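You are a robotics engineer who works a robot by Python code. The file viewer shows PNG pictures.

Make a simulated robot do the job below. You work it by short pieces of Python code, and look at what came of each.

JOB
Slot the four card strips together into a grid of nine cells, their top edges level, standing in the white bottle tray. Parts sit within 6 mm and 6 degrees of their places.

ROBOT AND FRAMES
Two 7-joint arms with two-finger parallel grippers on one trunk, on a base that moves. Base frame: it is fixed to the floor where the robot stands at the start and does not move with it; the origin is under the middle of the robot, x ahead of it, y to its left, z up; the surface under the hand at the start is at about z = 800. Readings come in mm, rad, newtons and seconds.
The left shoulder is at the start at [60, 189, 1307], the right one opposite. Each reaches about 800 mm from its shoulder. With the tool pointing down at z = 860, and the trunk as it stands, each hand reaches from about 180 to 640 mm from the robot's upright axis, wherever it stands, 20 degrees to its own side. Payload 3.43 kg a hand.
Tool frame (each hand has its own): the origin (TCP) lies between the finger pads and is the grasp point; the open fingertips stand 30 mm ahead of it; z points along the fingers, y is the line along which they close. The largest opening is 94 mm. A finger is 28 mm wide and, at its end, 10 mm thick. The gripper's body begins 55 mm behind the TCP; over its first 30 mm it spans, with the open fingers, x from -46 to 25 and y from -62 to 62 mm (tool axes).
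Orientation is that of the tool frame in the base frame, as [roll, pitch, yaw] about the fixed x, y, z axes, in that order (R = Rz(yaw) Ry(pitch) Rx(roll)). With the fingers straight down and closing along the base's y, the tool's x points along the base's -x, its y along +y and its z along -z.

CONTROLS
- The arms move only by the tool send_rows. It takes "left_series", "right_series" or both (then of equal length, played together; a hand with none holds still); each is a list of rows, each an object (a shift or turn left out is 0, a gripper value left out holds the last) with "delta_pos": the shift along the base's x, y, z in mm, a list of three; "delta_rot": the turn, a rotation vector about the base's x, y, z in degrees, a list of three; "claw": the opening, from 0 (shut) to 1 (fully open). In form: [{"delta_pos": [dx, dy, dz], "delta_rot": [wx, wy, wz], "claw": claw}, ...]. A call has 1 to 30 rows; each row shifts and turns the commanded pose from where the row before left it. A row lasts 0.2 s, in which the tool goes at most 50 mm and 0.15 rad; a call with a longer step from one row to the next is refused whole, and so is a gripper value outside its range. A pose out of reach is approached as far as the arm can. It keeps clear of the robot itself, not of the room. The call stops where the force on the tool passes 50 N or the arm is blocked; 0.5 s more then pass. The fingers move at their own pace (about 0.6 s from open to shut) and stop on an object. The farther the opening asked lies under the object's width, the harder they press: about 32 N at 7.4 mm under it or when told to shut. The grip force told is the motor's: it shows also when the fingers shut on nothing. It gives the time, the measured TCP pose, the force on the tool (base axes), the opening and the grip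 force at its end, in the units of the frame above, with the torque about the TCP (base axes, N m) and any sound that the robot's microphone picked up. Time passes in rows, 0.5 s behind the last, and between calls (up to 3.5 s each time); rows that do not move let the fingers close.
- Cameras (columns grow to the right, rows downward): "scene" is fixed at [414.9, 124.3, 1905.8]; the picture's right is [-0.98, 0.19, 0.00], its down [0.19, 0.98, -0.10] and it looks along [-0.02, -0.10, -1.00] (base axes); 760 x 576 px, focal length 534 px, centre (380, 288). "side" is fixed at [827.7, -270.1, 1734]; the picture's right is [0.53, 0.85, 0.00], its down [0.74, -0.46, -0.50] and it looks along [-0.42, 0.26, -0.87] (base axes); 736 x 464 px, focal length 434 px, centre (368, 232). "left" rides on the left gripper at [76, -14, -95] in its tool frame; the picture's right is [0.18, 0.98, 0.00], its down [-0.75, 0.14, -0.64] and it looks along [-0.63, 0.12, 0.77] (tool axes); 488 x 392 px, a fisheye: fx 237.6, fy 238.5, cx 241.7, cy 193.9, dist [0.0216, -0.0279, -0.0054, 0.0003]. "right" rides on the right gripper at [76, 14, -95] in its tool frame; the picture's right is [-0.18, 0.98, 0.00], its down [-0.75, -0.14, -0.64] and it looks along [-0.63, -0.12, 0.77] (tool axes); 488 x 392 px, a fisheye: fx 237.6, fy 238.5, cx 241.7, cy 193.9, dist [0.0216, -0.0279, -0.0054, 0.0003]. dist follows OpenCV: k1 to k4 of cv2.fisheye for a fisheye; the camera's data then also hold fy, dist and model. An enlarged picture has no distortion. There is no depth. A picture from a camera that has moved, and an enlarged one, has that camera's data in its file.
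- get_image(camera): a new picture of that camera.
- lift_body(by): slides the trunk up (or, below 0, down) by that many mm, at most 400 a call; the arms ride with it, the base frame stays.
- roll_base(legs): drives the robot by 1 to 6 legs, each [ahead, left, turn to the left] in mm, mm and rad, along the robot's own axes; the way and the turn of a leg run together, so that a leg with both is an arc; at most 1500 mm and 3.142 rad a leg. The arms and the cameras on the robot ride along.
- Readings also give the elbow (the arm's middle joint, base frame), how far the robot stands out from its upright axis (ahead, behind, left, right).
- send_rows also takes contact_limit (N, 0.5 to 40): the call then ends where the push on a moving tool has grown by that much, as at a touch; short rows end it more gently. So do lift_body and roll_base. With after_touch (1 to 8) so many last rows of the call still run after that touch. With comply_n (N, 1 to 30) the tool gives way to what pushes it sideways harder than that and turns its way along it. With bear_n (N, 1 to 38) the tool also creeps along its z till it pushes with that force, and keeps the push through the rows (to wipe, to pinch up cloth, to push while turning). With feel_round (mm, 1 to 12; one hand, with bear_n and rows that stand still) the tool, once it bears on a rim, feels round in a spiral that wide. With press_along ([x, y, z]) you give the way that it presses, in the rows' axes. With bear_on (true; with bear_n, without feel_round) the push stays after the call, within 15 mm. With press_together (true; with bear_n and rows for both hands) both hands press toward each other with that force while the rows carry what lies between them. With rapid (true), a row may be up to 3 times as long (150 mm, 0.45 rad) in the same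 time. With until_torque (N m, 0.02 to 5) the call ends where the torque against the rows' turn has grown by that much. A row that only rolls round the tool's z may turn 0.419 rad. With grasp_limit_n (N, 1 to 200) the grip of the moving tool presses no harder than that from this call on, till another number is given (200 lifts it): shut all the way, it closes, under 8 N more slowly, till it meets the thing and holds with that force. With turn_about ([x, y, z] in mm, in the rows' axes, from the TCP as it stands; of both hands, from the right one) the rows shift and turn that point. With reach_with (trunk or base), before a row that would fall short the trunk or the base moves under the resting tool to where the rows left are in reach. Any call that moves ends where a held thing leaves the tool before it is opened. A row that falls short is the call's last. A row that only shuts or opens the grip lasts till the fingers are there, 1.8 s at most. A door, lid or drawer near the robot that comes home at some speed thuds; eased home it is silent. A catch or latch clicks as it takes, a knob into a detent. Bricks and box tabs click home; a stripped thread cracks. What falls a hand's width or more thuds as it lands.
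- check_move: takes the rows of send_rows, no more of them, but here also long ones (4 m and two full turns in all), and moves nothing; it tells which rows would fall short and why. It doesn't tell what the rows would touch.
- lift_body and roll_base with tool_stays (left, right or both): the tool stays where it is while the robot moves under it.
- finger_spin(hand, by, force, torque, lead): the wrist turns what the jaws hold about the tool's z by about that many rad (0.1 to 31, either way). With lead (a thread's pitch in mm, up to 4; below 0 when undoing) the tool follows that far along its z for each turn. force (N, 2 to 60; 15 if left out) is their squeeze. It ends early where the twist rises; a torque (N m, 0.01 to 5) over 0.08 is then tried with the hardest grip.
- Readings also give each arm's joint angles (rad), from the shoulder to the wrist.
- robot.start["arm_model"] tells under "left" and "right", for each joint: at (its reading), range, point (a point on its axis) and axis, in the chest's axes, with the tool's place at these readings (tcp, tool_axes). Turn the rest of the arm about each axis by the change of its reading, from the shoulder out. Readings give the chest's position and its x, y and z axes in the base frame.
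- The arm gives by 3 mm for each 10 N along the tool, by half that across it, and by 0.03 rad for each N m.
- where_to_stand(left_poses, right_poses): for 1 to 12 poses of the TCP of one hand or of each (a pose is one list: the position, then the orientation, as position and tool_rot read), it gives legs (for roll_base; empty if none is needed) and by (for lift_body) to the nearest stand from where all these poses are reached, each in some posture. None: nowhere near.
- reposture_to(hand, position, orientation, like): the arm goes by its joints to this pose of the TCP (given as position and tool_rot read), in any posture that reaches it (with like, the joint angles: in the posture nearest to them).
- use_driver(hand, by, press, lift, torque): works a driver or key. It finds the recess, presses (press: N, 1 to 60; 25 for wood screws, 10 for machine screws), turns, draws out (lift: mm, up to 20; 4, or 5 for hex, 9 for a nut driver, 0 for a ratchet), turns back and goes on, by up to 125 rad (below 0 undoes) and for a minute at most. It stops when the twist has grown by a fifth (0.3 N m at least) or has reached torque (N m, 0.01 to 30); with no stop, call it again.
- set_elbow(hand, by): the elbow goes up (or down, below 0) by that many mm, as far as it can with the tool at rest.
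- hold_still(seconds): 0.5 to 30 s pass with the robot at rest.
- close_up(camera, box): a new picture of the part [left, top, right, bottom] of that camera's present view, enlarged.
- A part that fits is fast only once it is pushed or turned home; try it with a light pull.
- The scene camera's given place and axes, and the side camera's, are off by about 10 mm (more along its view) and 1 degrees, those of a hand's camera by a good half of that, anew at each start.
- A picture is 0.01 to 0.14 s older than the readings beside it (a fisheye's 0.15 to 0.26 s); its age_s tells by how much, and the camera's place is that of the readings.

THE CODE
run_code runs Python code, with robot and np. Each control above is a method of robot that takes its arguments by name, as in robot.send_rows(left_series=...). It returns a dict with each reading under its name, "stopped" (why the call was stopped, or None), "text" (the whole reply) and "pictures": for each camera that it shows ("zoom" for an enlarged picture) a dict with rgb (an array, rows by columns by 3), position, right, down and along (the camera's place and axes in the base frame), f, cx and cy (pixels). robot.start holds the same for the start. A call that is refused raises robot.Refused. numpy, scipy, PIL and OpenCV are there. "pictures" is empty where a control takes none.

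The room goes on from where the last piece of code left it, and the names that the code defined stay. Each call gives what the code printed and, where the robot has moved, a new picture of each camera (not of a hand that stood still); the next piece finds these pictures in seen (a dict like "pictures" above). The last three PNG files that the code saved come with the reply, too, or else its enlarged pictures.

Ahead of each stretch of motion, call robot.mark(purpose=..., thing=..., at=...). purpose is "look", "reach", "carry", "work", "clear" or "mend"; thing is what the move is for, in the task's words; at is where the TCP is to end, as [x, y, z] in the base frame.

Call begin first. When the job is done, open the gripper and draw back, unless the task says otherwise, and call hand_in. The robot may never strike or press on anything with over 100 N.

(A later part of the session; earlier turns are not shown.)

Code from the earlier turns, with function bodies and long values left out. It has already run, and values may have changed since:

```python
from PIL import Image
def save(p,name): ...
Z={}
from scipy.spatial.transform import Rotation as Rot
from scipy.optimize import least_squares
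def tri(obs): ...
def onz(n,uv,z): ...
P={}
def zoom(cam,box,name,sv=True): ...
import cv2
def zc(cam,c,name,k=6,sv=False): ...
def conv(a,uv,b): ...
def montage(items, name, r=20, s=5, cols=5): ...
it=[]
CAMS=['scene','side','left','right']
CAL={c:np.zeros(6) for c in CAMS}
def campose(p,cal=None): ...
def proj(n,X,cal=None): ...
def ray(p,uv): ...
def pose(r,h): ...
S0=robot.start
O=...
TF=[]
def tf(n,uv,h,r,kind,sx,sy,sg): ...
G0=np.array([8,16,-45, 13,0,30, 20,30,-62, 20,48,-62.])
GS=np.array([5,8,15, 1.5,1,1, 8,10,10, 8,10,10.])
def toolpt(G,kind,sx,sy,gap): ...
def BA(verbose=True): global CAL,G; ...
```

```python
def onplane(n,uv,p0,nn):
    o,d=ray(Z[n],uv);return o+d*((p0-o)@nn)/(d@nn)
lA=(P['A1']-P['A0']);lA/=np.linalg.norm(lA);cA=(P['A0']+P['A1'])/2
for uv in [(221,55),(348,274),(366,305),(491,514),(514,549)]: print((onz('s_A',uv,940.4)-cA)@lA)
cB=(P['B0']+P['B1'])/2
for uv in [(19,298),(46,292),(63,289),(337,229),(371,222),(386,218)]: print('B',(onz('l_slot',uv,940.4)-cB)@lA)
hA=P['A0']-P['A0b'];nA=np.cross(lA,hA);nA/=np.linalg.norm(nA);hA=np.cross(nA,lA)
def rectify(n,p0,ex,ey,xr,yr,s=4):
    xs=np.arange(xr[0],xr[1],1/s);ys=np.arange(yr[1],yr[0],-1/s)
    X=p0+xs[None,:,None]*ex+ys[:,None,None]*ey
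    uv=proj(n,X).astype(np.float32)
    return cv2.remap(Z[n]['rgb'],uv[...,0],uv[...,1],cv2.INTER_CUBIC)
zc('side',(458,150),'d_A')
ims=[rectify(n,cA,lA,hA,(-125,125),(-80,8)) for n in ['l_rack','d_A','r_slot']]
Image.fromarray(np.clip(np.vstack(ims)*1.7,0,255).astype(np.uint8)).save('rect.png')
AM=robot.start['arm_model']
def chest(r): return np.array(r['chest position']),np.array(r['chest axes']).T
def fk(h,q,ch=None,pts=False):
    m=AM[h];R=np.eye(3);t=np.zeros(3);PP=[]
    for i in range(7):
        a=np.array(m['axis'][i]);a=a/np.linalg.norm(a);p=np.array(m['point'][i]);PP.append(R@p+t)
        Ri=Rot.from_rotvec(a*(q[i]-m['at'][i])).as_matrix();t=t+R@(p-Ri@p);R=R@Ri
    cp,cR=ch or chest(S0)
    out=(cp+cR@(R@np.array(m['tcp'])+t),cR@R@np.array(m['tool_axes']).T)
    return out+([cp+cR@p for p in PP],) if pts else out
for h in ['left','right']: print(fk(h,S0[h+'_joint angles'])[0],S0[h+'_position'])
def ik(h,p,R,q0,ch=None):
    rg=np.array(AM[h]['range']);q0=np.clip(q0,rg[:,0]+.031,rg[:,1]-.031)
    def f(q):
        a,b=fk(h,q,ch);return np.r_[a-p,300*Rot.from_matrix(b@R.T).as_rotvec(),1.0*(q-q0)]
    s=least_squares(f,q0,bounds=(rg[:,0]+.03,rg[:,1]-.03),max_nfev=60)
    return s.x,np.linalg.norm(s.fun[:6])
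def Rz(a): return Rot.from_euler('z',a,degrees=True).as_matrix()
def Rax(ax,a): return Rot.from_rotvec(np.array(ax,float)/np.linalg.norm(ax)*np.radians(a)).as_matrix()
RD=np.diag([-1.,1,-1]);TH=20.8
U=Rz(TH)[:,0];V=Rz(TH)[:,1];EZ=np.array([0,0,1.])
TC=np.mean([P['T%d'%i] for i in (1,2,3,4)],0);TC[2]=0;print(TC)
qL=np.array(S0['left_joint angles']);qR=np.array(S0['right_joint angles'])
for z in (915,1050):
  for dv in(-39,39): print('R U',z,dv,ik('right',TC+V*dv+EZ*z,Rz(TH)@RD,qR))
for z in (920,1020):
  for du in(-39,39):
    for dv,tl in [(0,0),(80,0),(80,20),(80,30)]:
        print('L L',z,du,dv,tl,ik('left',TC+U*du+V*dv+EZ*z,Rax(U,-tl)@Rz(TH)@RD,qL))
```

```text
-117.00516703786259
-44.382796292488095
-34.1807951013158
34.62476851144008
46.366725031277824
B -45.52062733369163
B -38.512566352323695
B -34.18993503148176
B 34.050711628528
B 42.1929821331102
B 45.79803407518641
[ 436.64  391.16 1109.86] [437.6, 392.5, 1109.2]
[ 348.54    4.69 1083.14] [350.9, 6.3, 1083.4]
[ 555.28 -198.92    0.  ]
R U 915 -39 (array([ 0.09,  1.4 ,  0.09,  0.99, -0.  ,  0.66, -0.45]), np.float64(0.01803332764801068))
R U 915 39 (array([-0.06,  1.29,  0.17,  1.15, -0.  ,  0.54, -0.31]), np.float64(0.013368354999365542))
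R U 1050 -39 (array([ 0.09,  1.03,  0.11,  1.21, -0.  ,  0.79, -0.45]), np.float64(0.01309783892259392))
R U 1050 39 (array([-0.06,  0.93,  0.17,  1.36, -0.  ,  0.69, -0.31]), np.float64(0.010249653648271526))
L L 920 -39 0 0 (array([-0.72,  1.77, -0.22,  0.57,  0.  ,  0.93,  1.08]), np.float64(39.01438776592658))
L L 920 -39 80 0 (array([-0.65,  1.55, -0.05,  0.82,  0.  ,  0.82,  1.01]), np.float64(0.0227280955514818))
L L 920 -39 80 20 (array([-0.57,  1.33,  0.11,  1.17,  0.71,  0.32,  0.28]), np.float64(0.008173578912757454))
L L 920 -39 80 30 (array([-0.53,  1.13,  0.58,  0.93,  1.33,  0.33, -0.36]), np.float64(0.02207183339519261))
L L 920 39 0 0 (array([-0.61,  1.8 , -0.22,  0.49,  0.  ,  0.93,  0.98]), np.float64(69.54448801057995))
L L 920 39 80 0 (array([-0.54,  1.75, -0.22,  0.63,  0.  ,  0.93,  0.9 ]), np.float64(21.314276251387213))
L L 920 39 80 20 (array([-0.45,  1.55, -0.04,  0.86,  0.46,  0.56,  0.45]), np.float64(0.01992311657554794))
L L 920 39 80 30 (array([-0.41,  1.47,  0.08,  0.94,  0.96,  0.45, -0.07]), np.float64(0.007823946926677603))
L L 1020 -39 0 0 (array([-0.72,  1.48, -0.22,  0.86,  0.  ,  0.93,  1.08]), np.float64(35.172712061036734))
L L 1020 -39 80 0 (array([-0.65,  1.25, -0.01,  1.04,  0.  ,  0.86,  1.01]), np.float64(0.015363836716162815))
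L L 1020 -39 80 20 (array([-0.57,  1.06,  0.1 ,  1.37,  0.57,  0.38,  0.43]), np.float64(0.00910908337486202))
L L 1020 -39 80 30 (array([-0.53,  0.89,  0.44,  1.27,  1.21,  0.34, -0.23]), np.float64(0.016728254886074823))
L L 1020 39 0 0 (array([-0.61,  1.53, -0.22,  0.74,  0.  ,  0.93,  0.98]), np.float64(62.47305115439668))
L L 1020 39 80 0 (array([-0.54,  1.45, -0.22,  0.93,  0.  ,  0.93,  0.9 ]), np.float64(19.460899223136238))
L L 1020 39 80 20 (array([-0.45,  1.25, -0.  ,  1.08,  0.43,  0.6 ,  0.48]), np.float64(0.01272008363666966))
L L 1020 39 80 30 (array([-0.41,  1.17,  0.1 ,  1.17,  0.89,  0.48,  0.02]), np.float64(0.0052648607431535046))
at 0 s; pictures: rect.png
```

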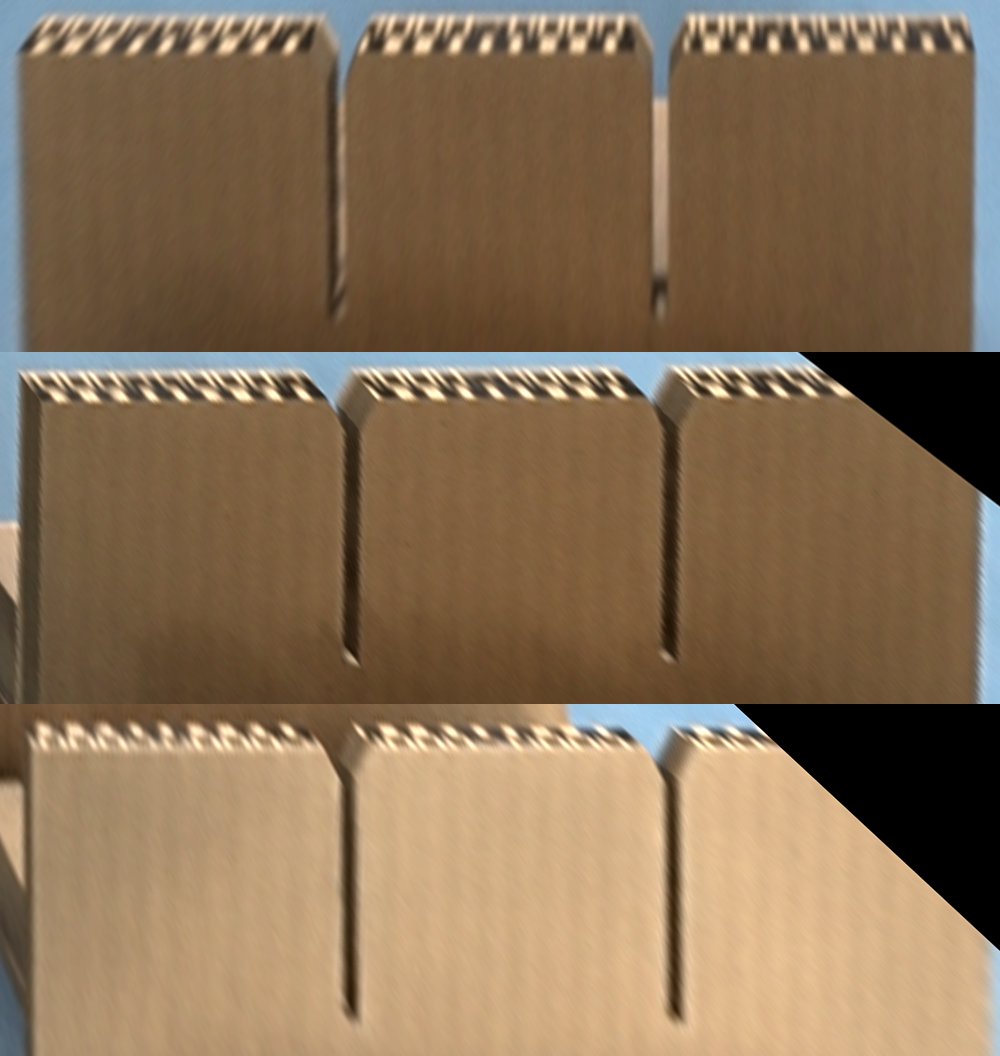

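```python
def strip_frame(s):
    l=P[s+'1']-P[s+'0'];l[2]=0;l/=np.linalg.norm(l);c=(P[s+'0']+P[s+'1'])/2
    h=P[s+'0']-P[s+'0b'];h-=l*(h@l);h/=np.linalg.norm(h)
    return c,l,h
def frame(x,z):
    z=np.array(z,float);z/=np.linalg.norm(z);x=np.array(x,float);x=x-z*(x@z);x/=np.linalg.norm(x);return np.column_stack([x,np.cross(z,x),z])
for s_ in 'ABCD':
    c,l,h=strip_frame(s_);print(s_,c,np.degrees(np.arcsin(h@U)))
    for sg in(1,-1): print('  centre',sg,ik('left',c-12*h,frame(sg*l,-h),qL))
    for tl in (15,20,25): print('  tilt',tl,ik('left',c-8*h+88*l,Rax(U,-tl)@frame(l,-h),qL),ik('left',c+90*h+88*l,Rax(U,-tl)@frame(l,-h),qL)[1].round(1))
for Hc in [(430,0,1100),(480,0,1100),(480,0,1150),(420,40,1130)]:
  for az in (0,20):
    d=Rz(az)[:,1];f=Rz(az)[:,0];Hc=np.array(Hc,float)
    print(Hc,az)
    print('   L',ik('left',Hc+52*d,frame(-f,-d),np.array([.2,.9,.3,1.5,-1.5,-1.6,0])))
    print('   R',ik('right',Hc-52*d,frame(-f,d),np.array([.2,.9,.3,1.5,-1.5,-1.6,0])))
r=robot.check_move(left_series=[{'delta_pos':[0,-300,0],'delta_rot':[-90,0,0]}]);print(r)
```

```text
A [320.45 304.77 940.45] -2.0690348214826235
  centre 1 (array([ 0.42,  0.83,  0.58,  1.87, -0.01, -0.17, -1.62]), np.float64(0.021816020890608752))
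  centre -1 (array([ 0.42,  0.85,  0.54,  1.89, -0.01, -0.17,  1.52]), np.float64(0.03599094888892476))
  tilt 15 (array([ 0.88,  1.13,  0.04,  2.04, -1.69, -0.25, -0.41]), np.float64(0.04823278717833669)) 0.0
  tilt 20 (array([ 0.92,  1.15,  0.05,  1.99, -1.91, -0.33, -0.22]), np.float64(0.042805074555605546)) 0.0
  tilt 25 (array([ 0.96,  1.16,  0.08,  1.92, -2.06, -0.43, -0.11]), np.float64(0.03611494393237177)) 0.0
B [375.18 325.56 940.39] 1.6980090326905215
  centre 1 (array([ 0.41,  0.96,  0.39,  1.72, -0.01,  0.11, -1.61]), np.float64(0.03389122273401722))
  centre -1 (array([ 0.41,  0.94,  0.42,  1.69, -0.01,  0.12,  1.53]), np.float64(0.05969642922706637))
  tilt 15 (array([ 0.79,  1.18,  0.02,  1.79, -2.47, -0.37,  0.49]), np.float64(0.0486679359216829)) 0.0
  tilt 20 (array([ 0.83,  1.19,  0.04,  1.73, -2.43, -0.47,  0.42]), np.float64(0.03910715619166401)) 0.0
  tilt 25 (array([ 0.86,  1.21,  0.06,  1.68, -2.42, -0.57,  0.38]), np.float64(0.03316356042069273)) 0.0
C [421.86 343.01 940.36] 1.6387430113908694
  centre 1 (array([ 0.4 ,  1.05,  0.3 ,  1.55, -0.  ,  0.27, -1.61]), np.float64(0.015559650739840723))
  centre -1 (array([ 0.4 ,  1.04,  0.3 ,  1.55, -0.  ,  0.27,  1.53]), np.float64(0.028610227012212264))
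  tilt 15 (array([ 0.74,  1.23,  0.03,  1.57, -2.64, -0.5 ,  0.72]), np.float64(0.03881833623682411)) 0.0
  tilt 20 (array([ 0.77,  1.25,  0.03,  1.52, -2.57, -0.59,  0.63]), np.float64(0.03461137086157326)) 0.0
  tilt 25 (array([ 0.81,  1.28,  0.03,  1.47, -2.52, -0.68,  0.56]), np.float64(0.03161430570882626)) 0.0
D [460.19 357.64 940.4 ] -2.1954566353787923
  centre 1 (array([ 0.4 ,  1.11,  0.25,  1.45,  0.  ,  0.3 , -1.61]), np.float64(0.014886938944025804))
  centre -1 (array([0.4 , 1.11, 0.24, 1.45, 0.01, 0.3 , 1.53]), np.float64(0.02698953650625304))
  tilt 15 (array([ 0.72,  1.28,  0.  ,  1.45, -2.61, -0.53,  0.75]), np.float64(0.039451005966977835)) 0.0
  tilt 20 (array([ 0.75,  1.31,  0.  ,  1.4 , -2.54, -0.62,  0.66]), np.float64(0.035935710698839975)) 0.0
  tilt 25 (array([ 0.78,  1.34, -0.  ,  1.35, -2.49, -0.72,  0.6 ]), np.float64(0.03352528021431889)) 0.0
[ 430.    0. 1100.] 0
   L (array([ 0.18,  1.14,  0.26,  1.61, -1.75, -1.59,  1.7 ]), np.float64(0.009278590163961766))
   R (array([ 0.18,  1.14,  0.26,  1.61, -1.75, -1.59,  1.7 ]), np.float64(0.009279908893064992))
[ 430.    0. 1100.] 20
   L (array([ 0.19,  1.05,  0.38,  1.89, -1.41, -1.6 ,  1.4 ]), np.float64(0.006644979896436522))
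   R (array([ 0.11,  1.32,  0.13,  1.26, -2.  , -1.76,  1.97]), np.float64(0.013497025975658257))
[ 480.    0. 1100.] 0
   L (array([ 0.16,  1.23,  0.18,  1.42, -1.73, -1.62,  1.87]), np.float64(0.01155881416626388))
   R (array([ 0.16,  1.23,  0.18,  1.42, -1.72, -1.62,  1.87]), np.float64(0.011563382212551562))
[ 480.    0. 1100.] 20
   L (array([ 0.16,  1.09,  0.31,  1.74, -1.38, -1.57,  1.57]), np.float64(0.007647942431716523))
   R (array([ 0.1 ,  1.49,  0.02,  0.98, -1.94, -1.84,  2.17]), np.float64(0.02253180948574738))
[ 480.    0. 1150.] 0
   L (array([ 0.16,  1.09,  0.18,  1.53, -1.72, -1.62,  1.91]), np.float64(0.010774784397255337))
   R (array([ 0.16,  1.09,  0.19,  1.53, -1.72, -1.62,  1.91]), np.float64(0.010778054331419677))
[ 480.    0. 1150.] 20
   L (array([ 0.16,  0.94,  0.3 ,  1.86, -1.38, -1.56,  1.62]), np.float64(0.007932373069923821))
   R (array([ 0.1 ,  1.33,  0.04,  1.11, -1.94, -1.84,  2.18]), np.float64(0.01812701344109213))
[ 420.   40. 1130.] 0
   L (array([ 0.29,  1.05,  0.26,  1.68, -1.86, -1.62,  1.72]), np.float64(0.008988206370456267))
   R (array([ 0.08,  1.03,  0.27,  1.73, -1.65, -1.58,  1.67]), np.float64(0.008709898307205784))
[ 420.   40. 1130.] 20
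   L (array([ 0.33,  0.96,  0.36,  1.96, -1.55, -1.57,  1.43]), np.float64(0.007255985072979785))
   R (array([ 0.03,  1.19,  0.16,  1.39, -1.92, -1.72,  1.95]), np.float64(0.011886939949179784))
{'stopped': None, 'text': 'left hand would fall short: row 1 (row 1: joint 6 at its end (1 is at the shoulder); short by 187.0 mm and 0.977 rad; another posture of the arm reaches the last pose; with reach_with the robot looks for a place from which the rows are in reach)', 'left hand would fall short': 'row 1 (row 1: joint 6 at its end (1 is at the shoulder); short by 187.0 mm and 0.977 rad; another posture of the arm reaches the last pose; with reach_with the robot looks for a place from which the rows are in reach)', 'pictures': {}}
at 0 s; pictures: scene, side
```

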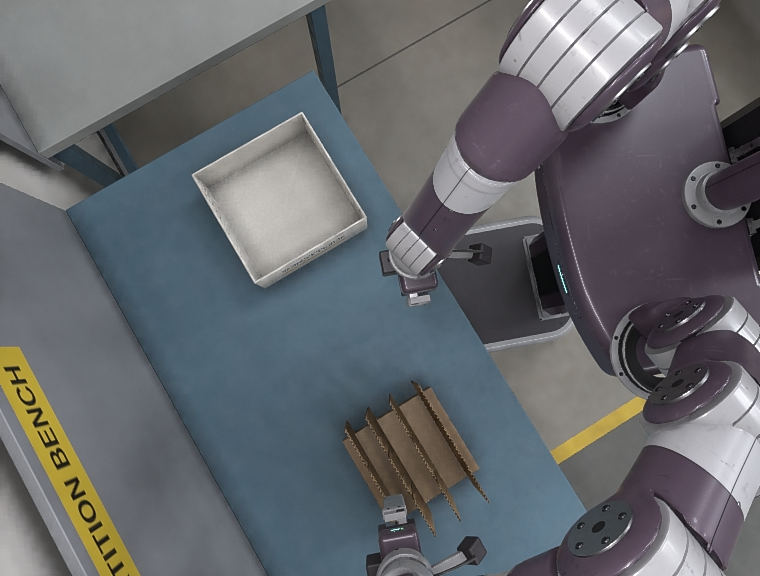

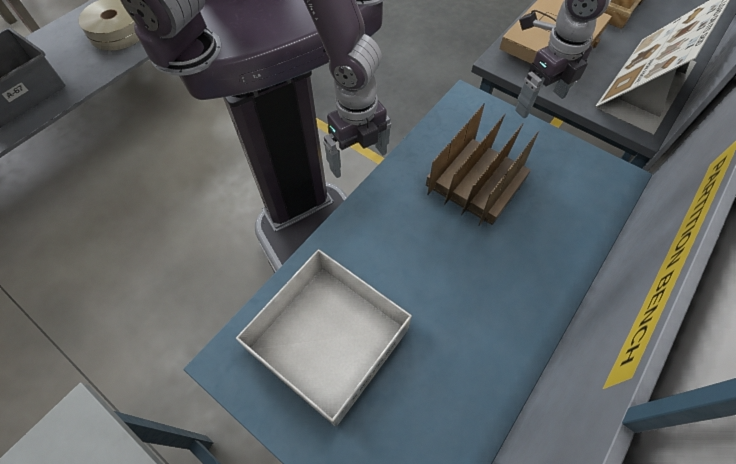

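```python
from scipy.spatial.transform import Slerp
LAST=S0
def rv(Ra,Rb): return Rot.from_matrix(Rb@Ra.T).as_rotvec()
def dense(W,vmax=40,wmax=.125,blend=.9):
    # W: list of (p,R); returns sampler over normalised cost and the total cost in rows
    c=[0]
    for a,b in zip(W,W[1:]): c.append(c[-1]+max(np.linalg.norm(b[0]-a[0])/vmax,np.linalg.norm(rv(a[1],b[1]))/wmax,1e-4))
    c=np.array(c);Pp=np.array([w[0] for w in W]);sl=Slerp(c,Rot.from_matrix([w[1] for w in W]))
    def at(s):
        s=s*c[-1];b=min(blend,s,c[-1]-s);ss=np.clip(s+np.linspace(-b,b,9),0,c[-1])
        return np.array([np.interp(ss,c,Pp[:,i]).mean() for i in range(3)]),sl(ss).mean().as_matrix()
    return at,c[-1]
def profile(n):
    w=np.ones(n)
    if n>=5: w[0]=w[-1]=.35;w[1]=w[-2]=.75
    elif n>=3: w[0]=w[-1]=.6
    return np.r_[0,np.cumsum(w)/w.sum()].clip(0,1)
def rows_of(poses,claw=None):
    rows=[]
    for i,(a,b) in enumerate(zip(poses,poses[1:])):
        r={'delta_pos':(b[0]-a[0]).tolist(),'delta_rot':np.degrees(rv(a[1],b[1])).tolist()}
        if claw is not None: r['claw']=float(claw((i+1)/(len(poses)-1)) if callable(claw) else claw)
        rows.append(r)
    return rows
def plan(left=None,right=None,lc=None,rc=None,n=None,**k):
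    D={h:dense([pose(LAST,h)]+W,**k) for h,W in (('left',left),('right',right)) if W}
    tot=max(d[1] for d in D.values())
    n=n or int(np.ceil(tot+(1.8 if tot>2.2 else .8)))
    return {h+'_series':rows_of([d[0](s) for s in profile(n)],lc if h=='left' else rc) for h,d in D.items()}
def tab(p): return np.array([(p-TC)@U,(p-TC)@V,p[2]])
def report(r,hs=('left','right')):
    print('t',r['time'],'stopped:',r['stopped'],{k:v for k,v in r.items() if 'sound' in k or 'short' in k or 'hear' in k})
    for h in hs:
        p,R=pose(r,h);print(' ',h,p,'tab',tab(p),'F(uvz)',Rz(-TH)@np.array(r[h+'_force']),'M',Rz(-TH)@np.array(r[h+'_moment']),'gap',r[h+'_finger_gap'],r[h+'_finger_force'],'q',np.array(r[h+'_joint angles']))
def send(**k):
    global LAST
    r=robot.send_rows(**k);LAST={**{a:b for a,b in LAST.items() if a.startswith(('left_','right_'))},**r};report(LAST,[h for h in('left','right') if h+'_series' in k]);return LAST
def go(left=None,right=None,lc=None,rc=None,opts={},**k):
    pl=plan(left,right,lc,rc,**k);N=len(next(iter(pl.values())))
    assert N<=30,N
    c=robot.check_move(**pl)
    assert 'fall short' not in c['text'] or 'no row' in c['text'],c['text']
    r=send(**pl,**opts)
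    for h,W in(('left',left),('right',right)):
        if W: p,R=pose(r,h);print('  err',h,Rz(-TH)@(p-W[-1][0]),np.degrees(Rz(-TH)@rv(W[-1][1],R)),'rows',N)
    return r
def chk(h,W): print(h,robot.check_move(**{h+'_series':rows_of([pose(LAST,h)]+W)})['text'])
RLp=frame(V,-EZ)            # left: pick from the top
HC=np.array([420,40,1110.])
RLh=frame(U,-V);RRh=frame(-U,V);RRt=frame(-U,-EZ)
pLh=HC+49.5*V;pRh=HC-49.5*V
c,l,h=strip_frame('A');gA=c+4.1*U-15*EZ
def jpath(hn,a,b,qa,qb,n=6):
    qa,e1=ik(hn,*a,qa);qb,e2=ik(hn,*b,qb);assert e1<1 and e2<1,(e1,e2)
    return [fk(hn,qa+(qb-qa)*s) for s in np.linspace(0,1,n+1)[1:-1]]+[b]
qLh=np.array([.33,.96,.36,1.96,-1.55,-1.57,-1.7]);qRh=np.array([0.03,1.19,.16,1.39,-1.92,-1.72,1.95])
qA=np.array([.42,.83,.58,1.87,0,-.17,-1.62])
WL=jpath('left',(gA+150*EZ,RLp),(pLh,RLh),qA,qLh)
for p,R in WL: print(p,R[:,2],R[:,0])
chk('left',[(gA+70*EZ,RLp),(gA,RLp),(gA+150*EZ,RLp)]+WL)
chk('left',[(gA+70*EZ,RLp),(gA,RLp),(gA+150*EZ,RLp),(pLh,RLh)])
WR=jpath('right',pose(S0,'right'),(pRh-70*V,RRh),qR,qRh)
for p,R in WR: print(p,R[:,2],R[:,0])
chk('right',WR+[(pRh,RRh)])
```

```text
[ 376.58  318.3  1054.43] [ 0.22  0.07 -0.97] [-0.08  1.    0.05]
[ 427.33  297.06 1042.51] [ 0.44 -0.02 -0.9 ] [0.21 0.98 0.08]
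[ 461.16  247.66 1040.59] [ 0.6  -0.24 -0.77] [0.46 0.88 0.09]
[ 467.7   183.95 1050.86] [ 0.63 -0.52 -0.58] [0.68 0.73 0.07]
[ 445.44  124.39 1074.64] [ 0.54 -0.78 -0.32] [0.83 0.55 0.04]
[ 402.42   86.27 1110.  ] [ 0.36 -0.93 -0.  ] [0.93 0.36 0.  ]
left left hand would fall short: row 5, 6, 7, 8, 9 (row 5: joint 3, 7 at its end (1 is at the shoulder); short by 3.0 mm and 0.035 rad; another posture of the arm reaches the last pose; with reach_with the robot looks for a place from which the rows are in reach)
left left hand would fall short: row 4 (row 4: joint 2, 7 at its end (1 is at the shoulder); short by 180.0 mm and 1.606 rad; another posture of the arm reaches the last pose; with reach_with the robot looks for a place from which the rows are in reach)
[ 471.55   16.75 1075.26] [ 0.34  0.16 -0.93] [-0.94  0.06 -0.34]
[ 554.35   33.49 1085.84] [ 0.53  0.41 -0.74] [-0.84  0.13 -0.52]
[ 588.08   44.89 1100.78] [ 0.51  0.68 -0.53] [-0.81  0.17 -0.56]
[ 574.46   36.91 1109.77] [ 0.3   0.89 -0.33] [-0.88  0.13 -0.46]
[ 526.23   -1.21 1110.92] [-0.02  0.99 -0.16] [-0.96 -0.06 -0.27]
[ 462.44  -71.71 1110.  ] [-0.36  0.93  0.  ] [-0.93 -0.36  0.  ]
right every row is in reach
at 0 s; pictures: scene, side
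```

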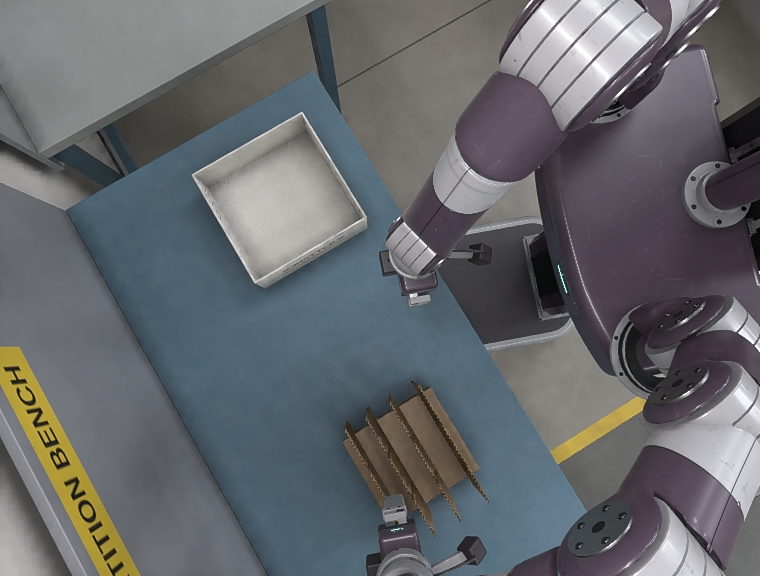

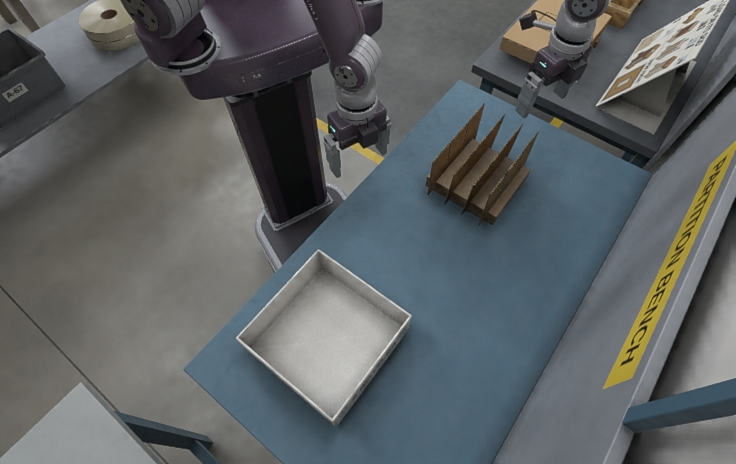

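```python
SH={'left':np.array([60.,188.5,1306]),'right':np.array([60.,-189.3,1306])}
def via(h,p,R,pitch):
    d=np.array(p,float)-SH[h];d[2]=0;d/=np.linalg.norm(d)
    return (np.array(p,float),Rax(np.cross(d,EZ),pitch)@R)
vL=via('left',[400,305,1095],Rz(-20)@RLp,35);print(vL[1][:,2])
TL=20
RLt=Rax(U,-TL)@RLp
def gL(s_):
    c,l,h=strip_frame(s_);return c-np.sign(h@U)*(abs(h@U)*129-.5)*U
pL1=TC+40*U+85*V+916*EZ;pL2=TC-40*U+85*V+916*EZ
gB=gL('B')+85*V-15*EZ;gC=gL('C')+85*V-15*EZ;gD=gL('D')-15*EZ
seq=[(gA+70*EZ,RLp),(gA,RLp),(gA+140*EZ,RLp),vL,(pLh,RLh),(pLh+65*V,RLh)]
chk('left',seq)
vL2=via('left',[430,330,1050],Rz(-20)@RLp,35)
vL3=via('left',[400,390,1020],RLp,0)
seq+=[vL2,vL3,(gB+70*EZ,RLt),(gB,RLt),(gB+125*EZ,RLt),(pL1+130*EZ,RLt),(pL1,RLt)]
chk('left',seq)
seq2=seq[:6]+seq[8:]
chk('left',seq2)
vR=via('right',[470,-60,1090],Rz(20)@RD,50)
vR2=via('right',[500,-130,1110],Rz(20)@RD,50)
pU1=TC-40*V+916*EZ
chk('right',[vR,(pRh-70*V,RRh),(pRh,RRh),vR2,(pU1+150*EZ,RRt),(pU1,RRt)])
```

```text
[ 0.54  0.19 -0.82]
left every row is in reach
left left hand would fall short: row 12, 13 (row 12: the arm would meet the other arm; short by 31.0 mm and 0.0 rad; the last pose is in reach with the trunk moved by -250.0 mm; with reach_with the robot looks for a place from which the rows are in reach)
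left left hand would fall short: row 10, 11 (row 10: the arm would meet the other arm; short by 31.0 mm and 0.0 rad; the last pose is in reach with the trunk moved by -250.0 mm; with reach_with the robot looks for a place from which the rows are in reach)
right right hand would fall short: row 1, 2, 3, 4, 5, 6 (row 1: joint 2, 3, 5 at its end (1 is at the shoulder); short by 19.0 mm and 0.14 rad; another posture of the arm reaches the last pose; with reach_with the robot looks for a place from which the rows are in reach)
at 0 s; pictures: scene, side
```

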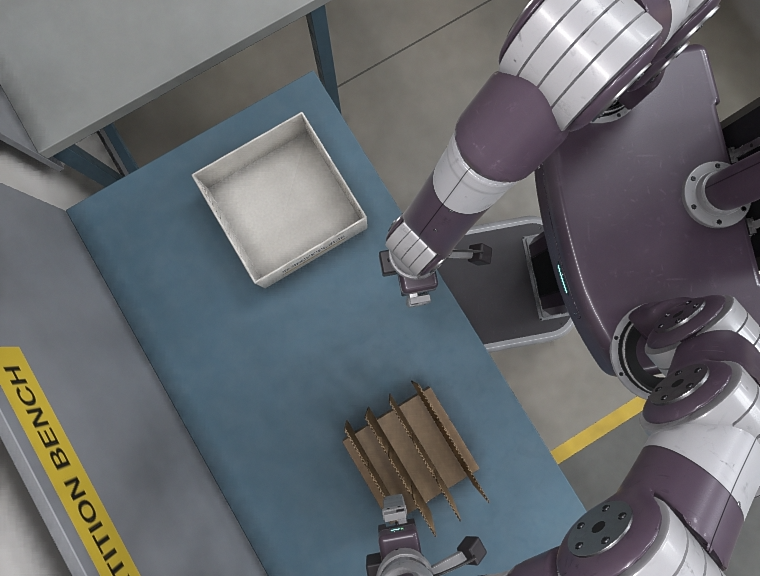

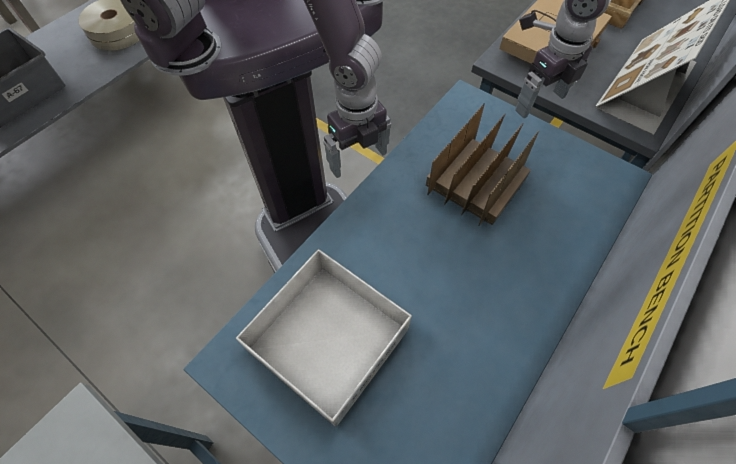

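```python
p0,R0=pose(S0,'right');d=p0-SH['right'];d[2]=0;d/=np.linalg.norm(d)
for fw,pt in [(90,30),(110,35),(70,25)]:
    vR=via('right',p0+fw*d+5*EZ,R0,pt);print(vR[0])
    chk('right',[vR,(pRh,RRh)])
vR=via('right',p0+90*d+5*EZ,R0,30)
chk('right',[vR,(pRh,RRh),(pU1+150*EZ,RRt),(pU1,RRt)])
for pos,pt in [([500,-200,1110],50),([520,-230,1100],45),([480,-260,1110],40),([440,-300,1110],35)]:
    v2=via('right',pos,RRt,pt);e=via('right',np.array(pos)-[20,0,20],RRt,0)
    chk('right',[vR,(pRh,RRh),v2,e,(pU1+150*EZ,RRt),(pU1,RRt)])
```

```text
[ 425.59   56.52 1088.4 ]
right every row is in reach
[ 442.18   67.68 1088.4 ]
right every row is in reach
[ 408.99   45.36 1088.4 ]
right every row is in reach
right right hand would fall short: row 3, 4 (row 3: joint 5 at its end (1 is at the shoulder); short by 43.0 mm and 0.244 rad; another posture of the arm reaches the last pose; with reach_with the robot looks for a place from which the rows are in reach)
right every row is in reach
right every row is in reach
right every row is in reach
right every row is in reach
at 0 s; pictures: scene, side
```

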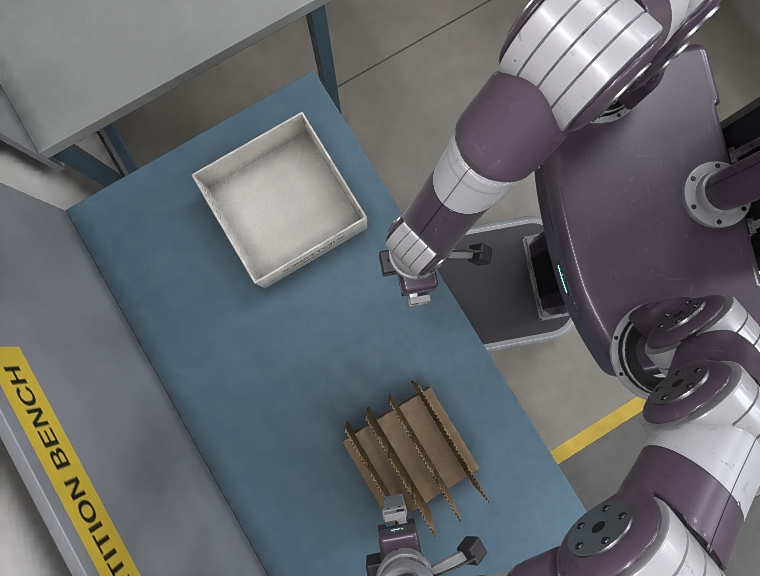

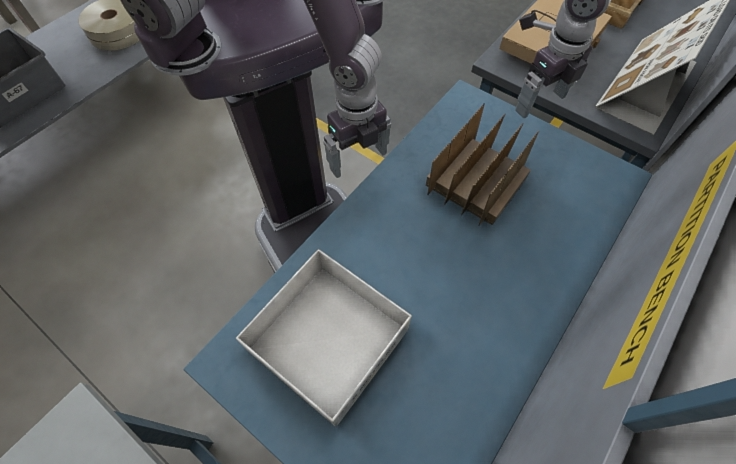

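```python
vR=via('right',p0+70*d+5*EZ,R0,27)
robot.mark(purpose='reach',thing='first card strip',at=gA.tolist())
r=go(left=[(gA+110*EZ+[15,12,0],Rz(6)@RLp),(gA+65*EZ,RLp)],right=[vR,(pRh,RRh)],lc=.36,rc=.45)
print(r['text'])
S1=r
zoom('left',[60,0,430,270],'l1');zoom('right',[100,0,420,260],'r1');zoom('side',[380,60,560,240],'d1')
```

```text
t 4.7 stopped: None {}
  left [323.6 305.6 992. ] tab [-37.43 553.91 992.  ] F(uvz) [ 0.5  -0.08  1.  ] M [-0.01 -0.03 -0.01] gap 34.0 0.1 q [ 0.41  0.61  0.54  1.99 -0.04  0.01 -1.59]
  right [ 436.4   -6.7 1110.5] tab [ -42.88  221.91 1110.5 ] F(uvz) [-0.19 -0.78  1.  ] M [ 0.    0.01 -0.02] gap 42.6 0.0 q [ 0.02  1.35 -0.09  1.51 -1.93 -1.71  1.91]
  err left [-0.86 -0.34  1.55] [-0.    0.09  0.01] rows 18
  err right [-1.25  0.02  0.5 ] [-0.01 -0.11 -0.14] rows 18
time: 4.7
left_position: [323.6, 305.6, 992.0]
left_tool_rot: [-3.14, 0.0, 1.934]
left_force: [0.5, 0.1, 1.0]
left_moment: [0.0, -0.03, -0.01]
left_finger_gap: 34.0
left_finger_force: 0.1
left_joint angles: [0.415, 0.607, 0.541, 1.986, -0.037, 0.009, -1.587]
left_elbow: [288.6, 289.4, 1466.3]
right_position: [436.4, -6.7, 1110.5]
right_tool_rot: [1.571, 0.002, -2.781]
right_force: [0.1, -0.8, 1.0]
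right_moment: [0.0, 0.01, -0.02]
right_finger_gap: 42.6
right_finger_force: 0.0
right_joint angles: [0.024, 1.354, -0.086, 1.508, -1.934, -1.705, 1.909]
right_elbow: [377.4, -195.1, 1354.0]
left joints allow a turn about the tool's z of: [4.189, -6.283]
right joints allow a turn about the tool's z of: [1.047, -4.887]
trunk travel left (down, up): [-879.0, 111.0]
robot x, y, heading: [-0.6, -2.9, 0.0]
stands out: [563.0, 230.0, 399.0, 255.0]
chest position: [2.5, 0.9, 1304.3]
chest axes: [[1.0, 0.0, -0.002], [0.0, 1.0, -0.0005], [0.002, 0.0005, 1.0]]
at 5 s; pictures: scene, right, left, side, l1.png, r1.png, d1.png
```

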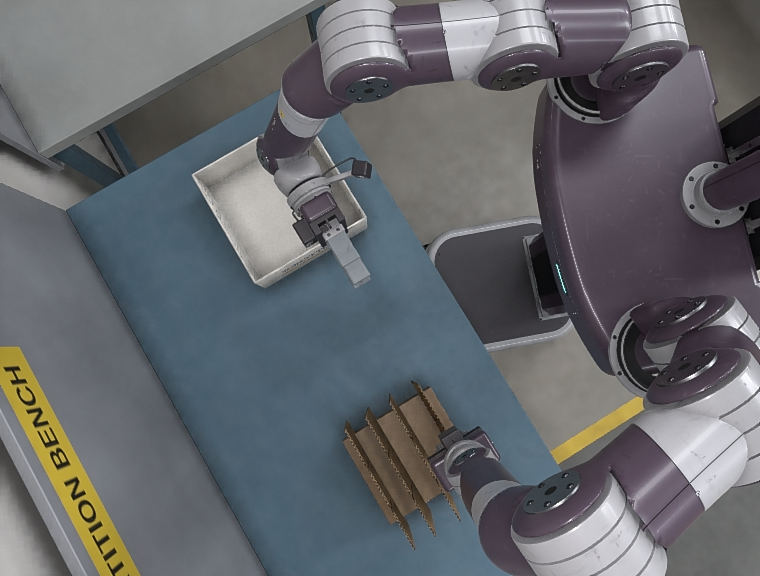

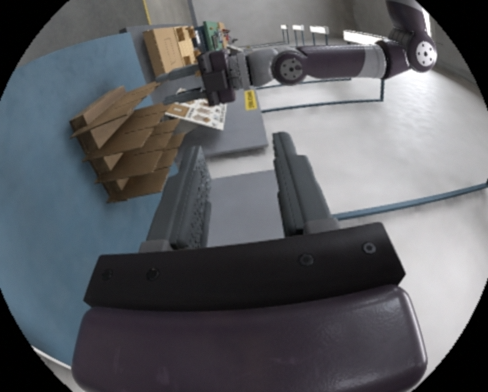

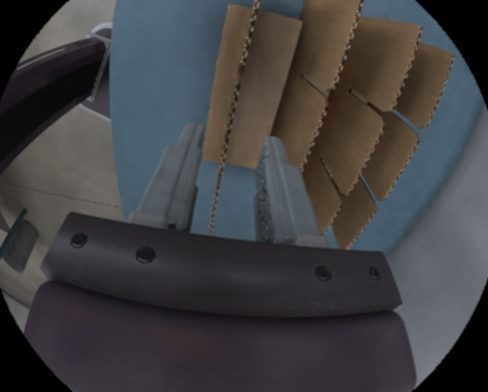

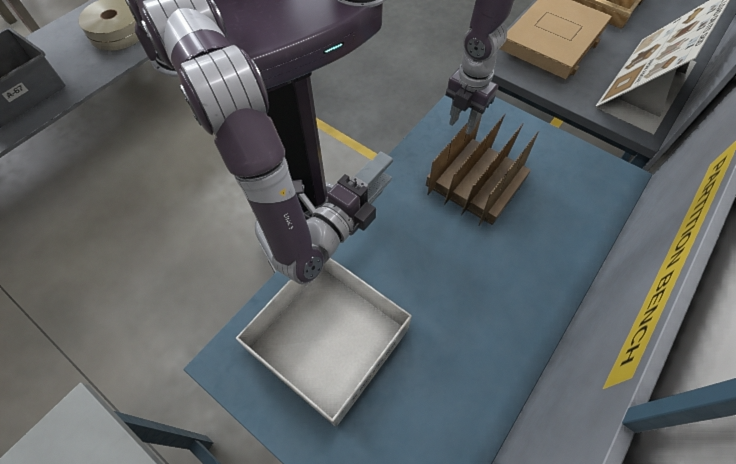

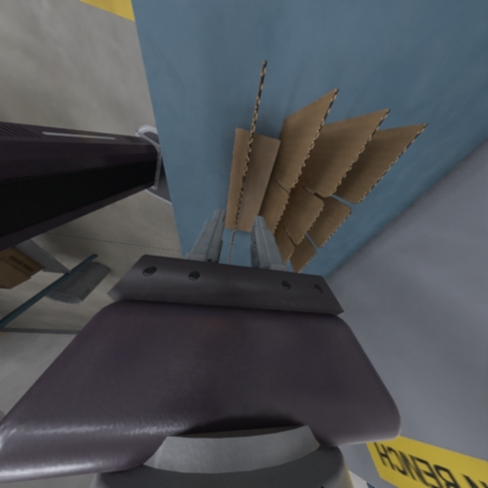

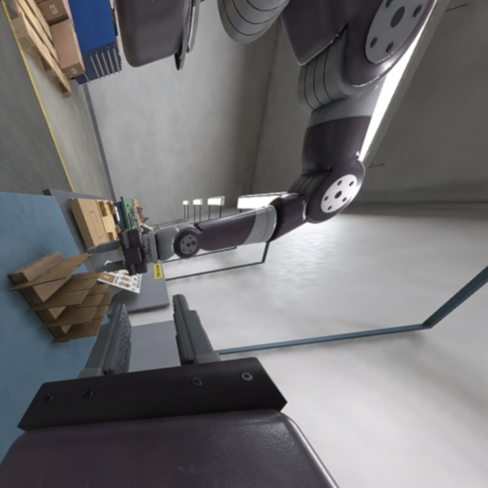

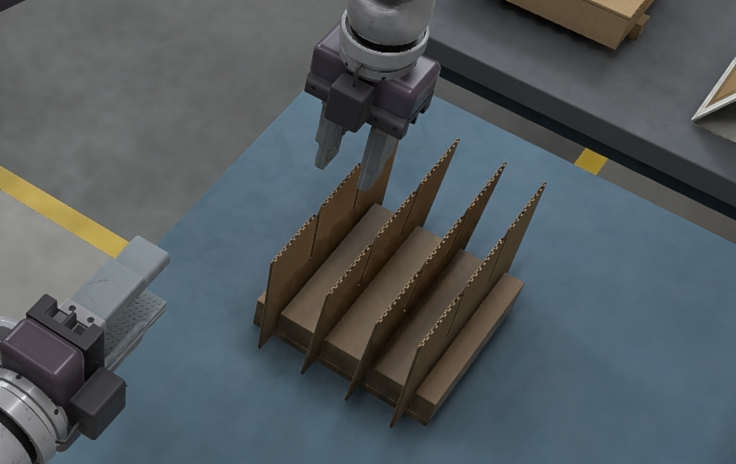

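```python
zoom('right',[60,70,200,210],'r1');zc('scene',(340,250),'s1_rf',sv=True);zc('side',(365,180),'d1_rf',sv=True);zc('side',(470,115),'d1_lf');zoom('left',[130,90,340,290],'l1_f');zc('scene',(410,520),'s1_D')
it=[('l1',proj('l1',P[k]),k) for k in['A1','B1','C1','D1']]+[('r1',proj('r1',P[k]),k) for k in['A0','B0','C0','D0','A1','A0b','B0b','C0b','D0b']]+[('s1_D',proj('s1_D',P['D1']),'D1')]
def tpw(r,h,kind,sx,sy): p,R=pose(r,h);return p+R@toolpt(G,kind,sx,sy,r[h+'_finger_gap'])
for sx in(1,-1): it+=[('s1_rf',proj('s1_rf',tpw(S1,'right','scr',sx,1)),'s scr%d'%sx),('d1_rf',proj('d1_rf',tpw(S1,'right','scr',sx,1)),'d scr%d'%sx)]
for sy in(1,-1): it+=[('d1_lf',proj('d1_lf',tpw(S1,'left','bo',-1,sy)),'d bo%d'%sy),('l1_f',proj('l1_f',tpw(S1,'left','tip',1,sy)),'l tip%d'%sy),('l1_f',proj('l1_f',tpw(S1,'left','bs',1,sy)),'l bs%d'%sy)]
for n,uv,l in it: print(n,l,uv)
montage(it,'m1',r=16,s=5,cols=6)
```

```text
l1 A1 [265.06  66.98]
l1 B1 [335.49  93.39]
l1 C1 [386.3  112.97]
l1 D1 [422.99 126.78]
r1 A0 [296.55 219.5 ]
r1 B0 [342.73 307.64]
r1 C0 [374.72 369.09]
r1 D0 [397.83 412.44]
r1 A1 [399.5  130.55]
r1 A0b [108.42 264.39]
r1 B0b [163.67 333.08]
r1 C0b [209.73 390.26]
r1 D0b [248.38 439.42]
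s1_D D1 [413.16 466.77]
s1_rf s scr1 [366.94 166.  ]
d1_rf d scr1 [313.1  224.21]
s1_rf s scr-1 [312.41 197.96]
d1_rf d scr-1 [355.42 250.7 ]
d1_lf d bo1 [430.27 199.11]
l1_f l tip1 [315.54 137.86]
l1_f l bs1 [445.94 428.54]
d1_lf d bo-1 [244.13 104.74]
l1_f l tip-1 [187.06 113.54]
l1_f l bs-1 [ 64.03 386.81]
at 5 s; pictures: d1_rf.png, l1_f.png, m1.png
```

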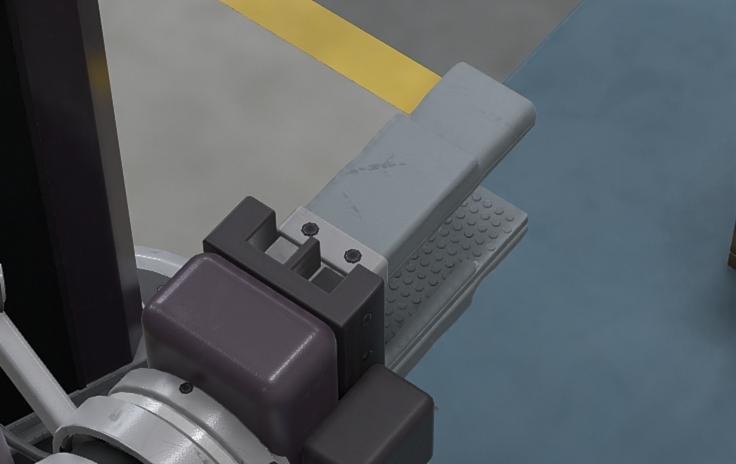

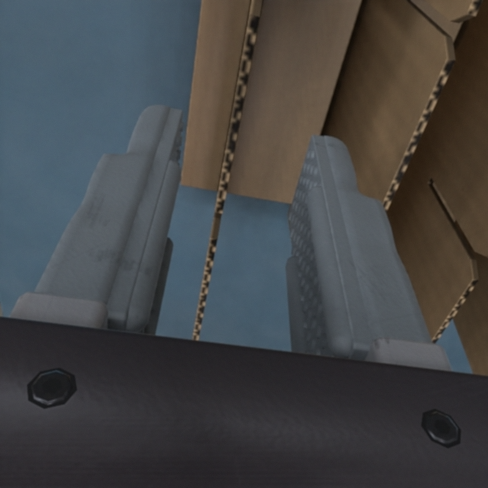

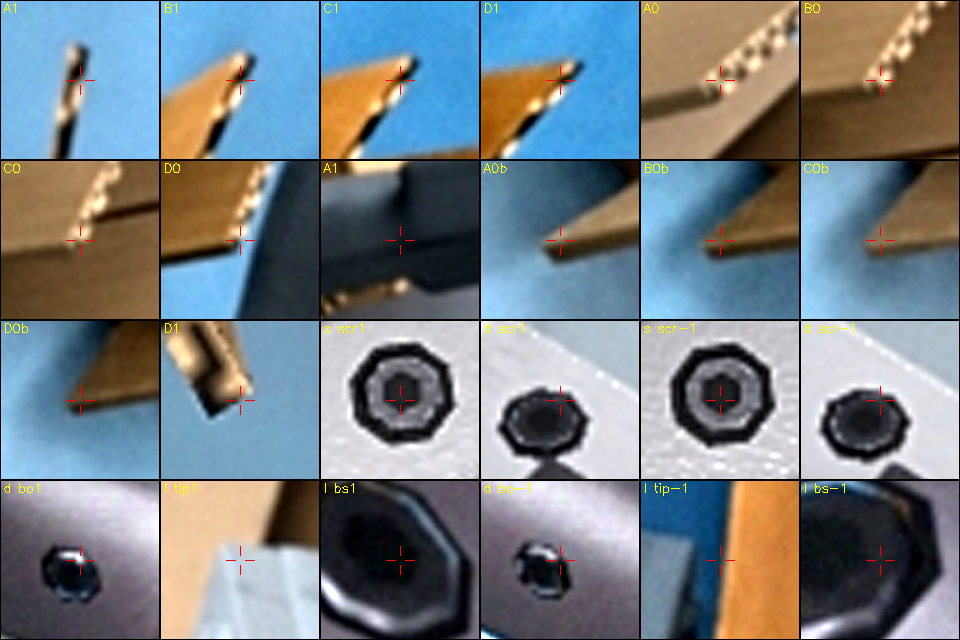

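```python
HIST=[S0,S1]
def camR(p):
    R=np.column_stack([p['right'],p['down'],p['along']]);U_,_,Vt=np.linalg.svd(R);return U_@Vt
def mount(h,pr=False):
    T=[];RR=[]
    for r in HIST:
        if h in r['pictures']:
            c=r['pictures'][h];p,R=pose(r,h);T.append(R.T@(c['position']-p));RR.append(R.T@camR(c))
            if pr: print(h,T[-1],np.degrees(Rot.from_matrix(RR[-1]).as_rotvec()))
    return np.mean(T,0),Rot.from_matrix(RR).mean().as_matrix()
MT={h:mount(h,True) for h in('left','right')}
MT={h:(np.array([76,14*s_,-95.]),MT[h][1]) for h,s_ in(('left',-1),('right',1))}
def cpose(c,h):
    R=camR(c)@MT[h][1].T;return c['position']-R@MT[h][0],R
print(cpose(S1['pictures']['left'],'left')[0]-(gA+65*EZ),cpose(S1['pictures']['right'],'right')[0]-pRh)
def hp(r,h): return cpose(r['pictures'][h],h) if h in r['pictures'] else pose(r,h)
# re-anchor earlier tool sightings
TF2=[]
for t in TF:
    h='left' if abs(t[2][0][1]-392.5)<1 else 'right'
    a,b=hp(S0,h),t[2];own=Z[t[0]]['cam']==h
    TF2.append((t[0],t[1],a if own else ((a[0]+b[0])/2,a[1]))+t[3:])
TF[:]=TF2
def tf(n,uv,h,r,kind,sx,sy,sg):
    a,b=hp(r,h),pose(r,h);own=Z[n]['cam']==h
    TF.append((n,uv,a if own else ((a[0]+b[0])/2,a[1]),r[h+'_finger_gap'],kind,sx,sy,sg))
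for k,uv in dict(A1=(264.7,60),B1=(337,88.3),C1=(388.7,108.6),D1=(426,123.2)).items(): O[k].append(('l1',uv))
for k,uv in dict(A0=(295,222),B0=(341,309),C0=(374,370.5),D0=(396.5,413.5),A0b=(106.5,267),B0b=(161.5,335.3),C0b=(208,392.2),D0b=(246.5,441)).items(): O[k].append(('r1',uv))
O['D1'].append(('s1_D',(411.5,467.8)))
tf('s1_rf',(367.3,164.5),'right',S1,'scr',1,1,2);tf('s1_rf',(312.8,196.8),'right',S1,'scr',-1,1,2)
tf('d1_rf',(309.7,228.8),'right',S1,'scr',1,1,2);tf('d1_rf',(352.4,255.5),'right',S1,'scr',-1,1,2)
tf('d1_rf',(528,213),'right',S1,'tip',-1,-1,3)
tf('d1_lf',(428.6,201.7),'left',S1,'bo',-1,1,2);tf('d1_lf',(240.8,106.7),'left',S1,'bo',-1,-1,2)
tf('l1_f',(311.5,134.5),'left',S1,'tip',1,1,1.5);tf('l1_f',(181.5,109),'left',S1,'tip',1,-1,1.5)
tf('l1_f',(52,387),'left',S1,'bs',1,-1,1.5);tf('l1_f',(441,427),'left',S1,'bs',1,1,1.5)
old=dict(P);s=BA()
for k in O: print(k,P[k],P[k]-old[k])
for s_ in 'ABCD': print(s_,np.linalg.norm(P[s_+'1']-P[s_+'0']),np.degrees(np.arctan2(*(P[s_+'1']-P[s_+'0'])[[1,0]])),P[s_+'0']-P[s_+'0b'])
```

```text
left [ 75.57 -13.58 -93.97] [-33.27 -27.63  75.85]
right [ 76.3   15.5  -95.17] [-29.02 -34.86  96.13]
Traceback (most recent call last):
  File "code16", line 16, in <module>
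    print(cpose(S1['pictures']['left'],'left')[0]-(gA+65*EZ),cpose(S1['pictures']['right'],'right')[0]-pRh)
                ~~~~~~~~~~~~~~^^^^^^^^
KeyError: 'left'
at 5 s; pictures: none, as the robot has not moved
```

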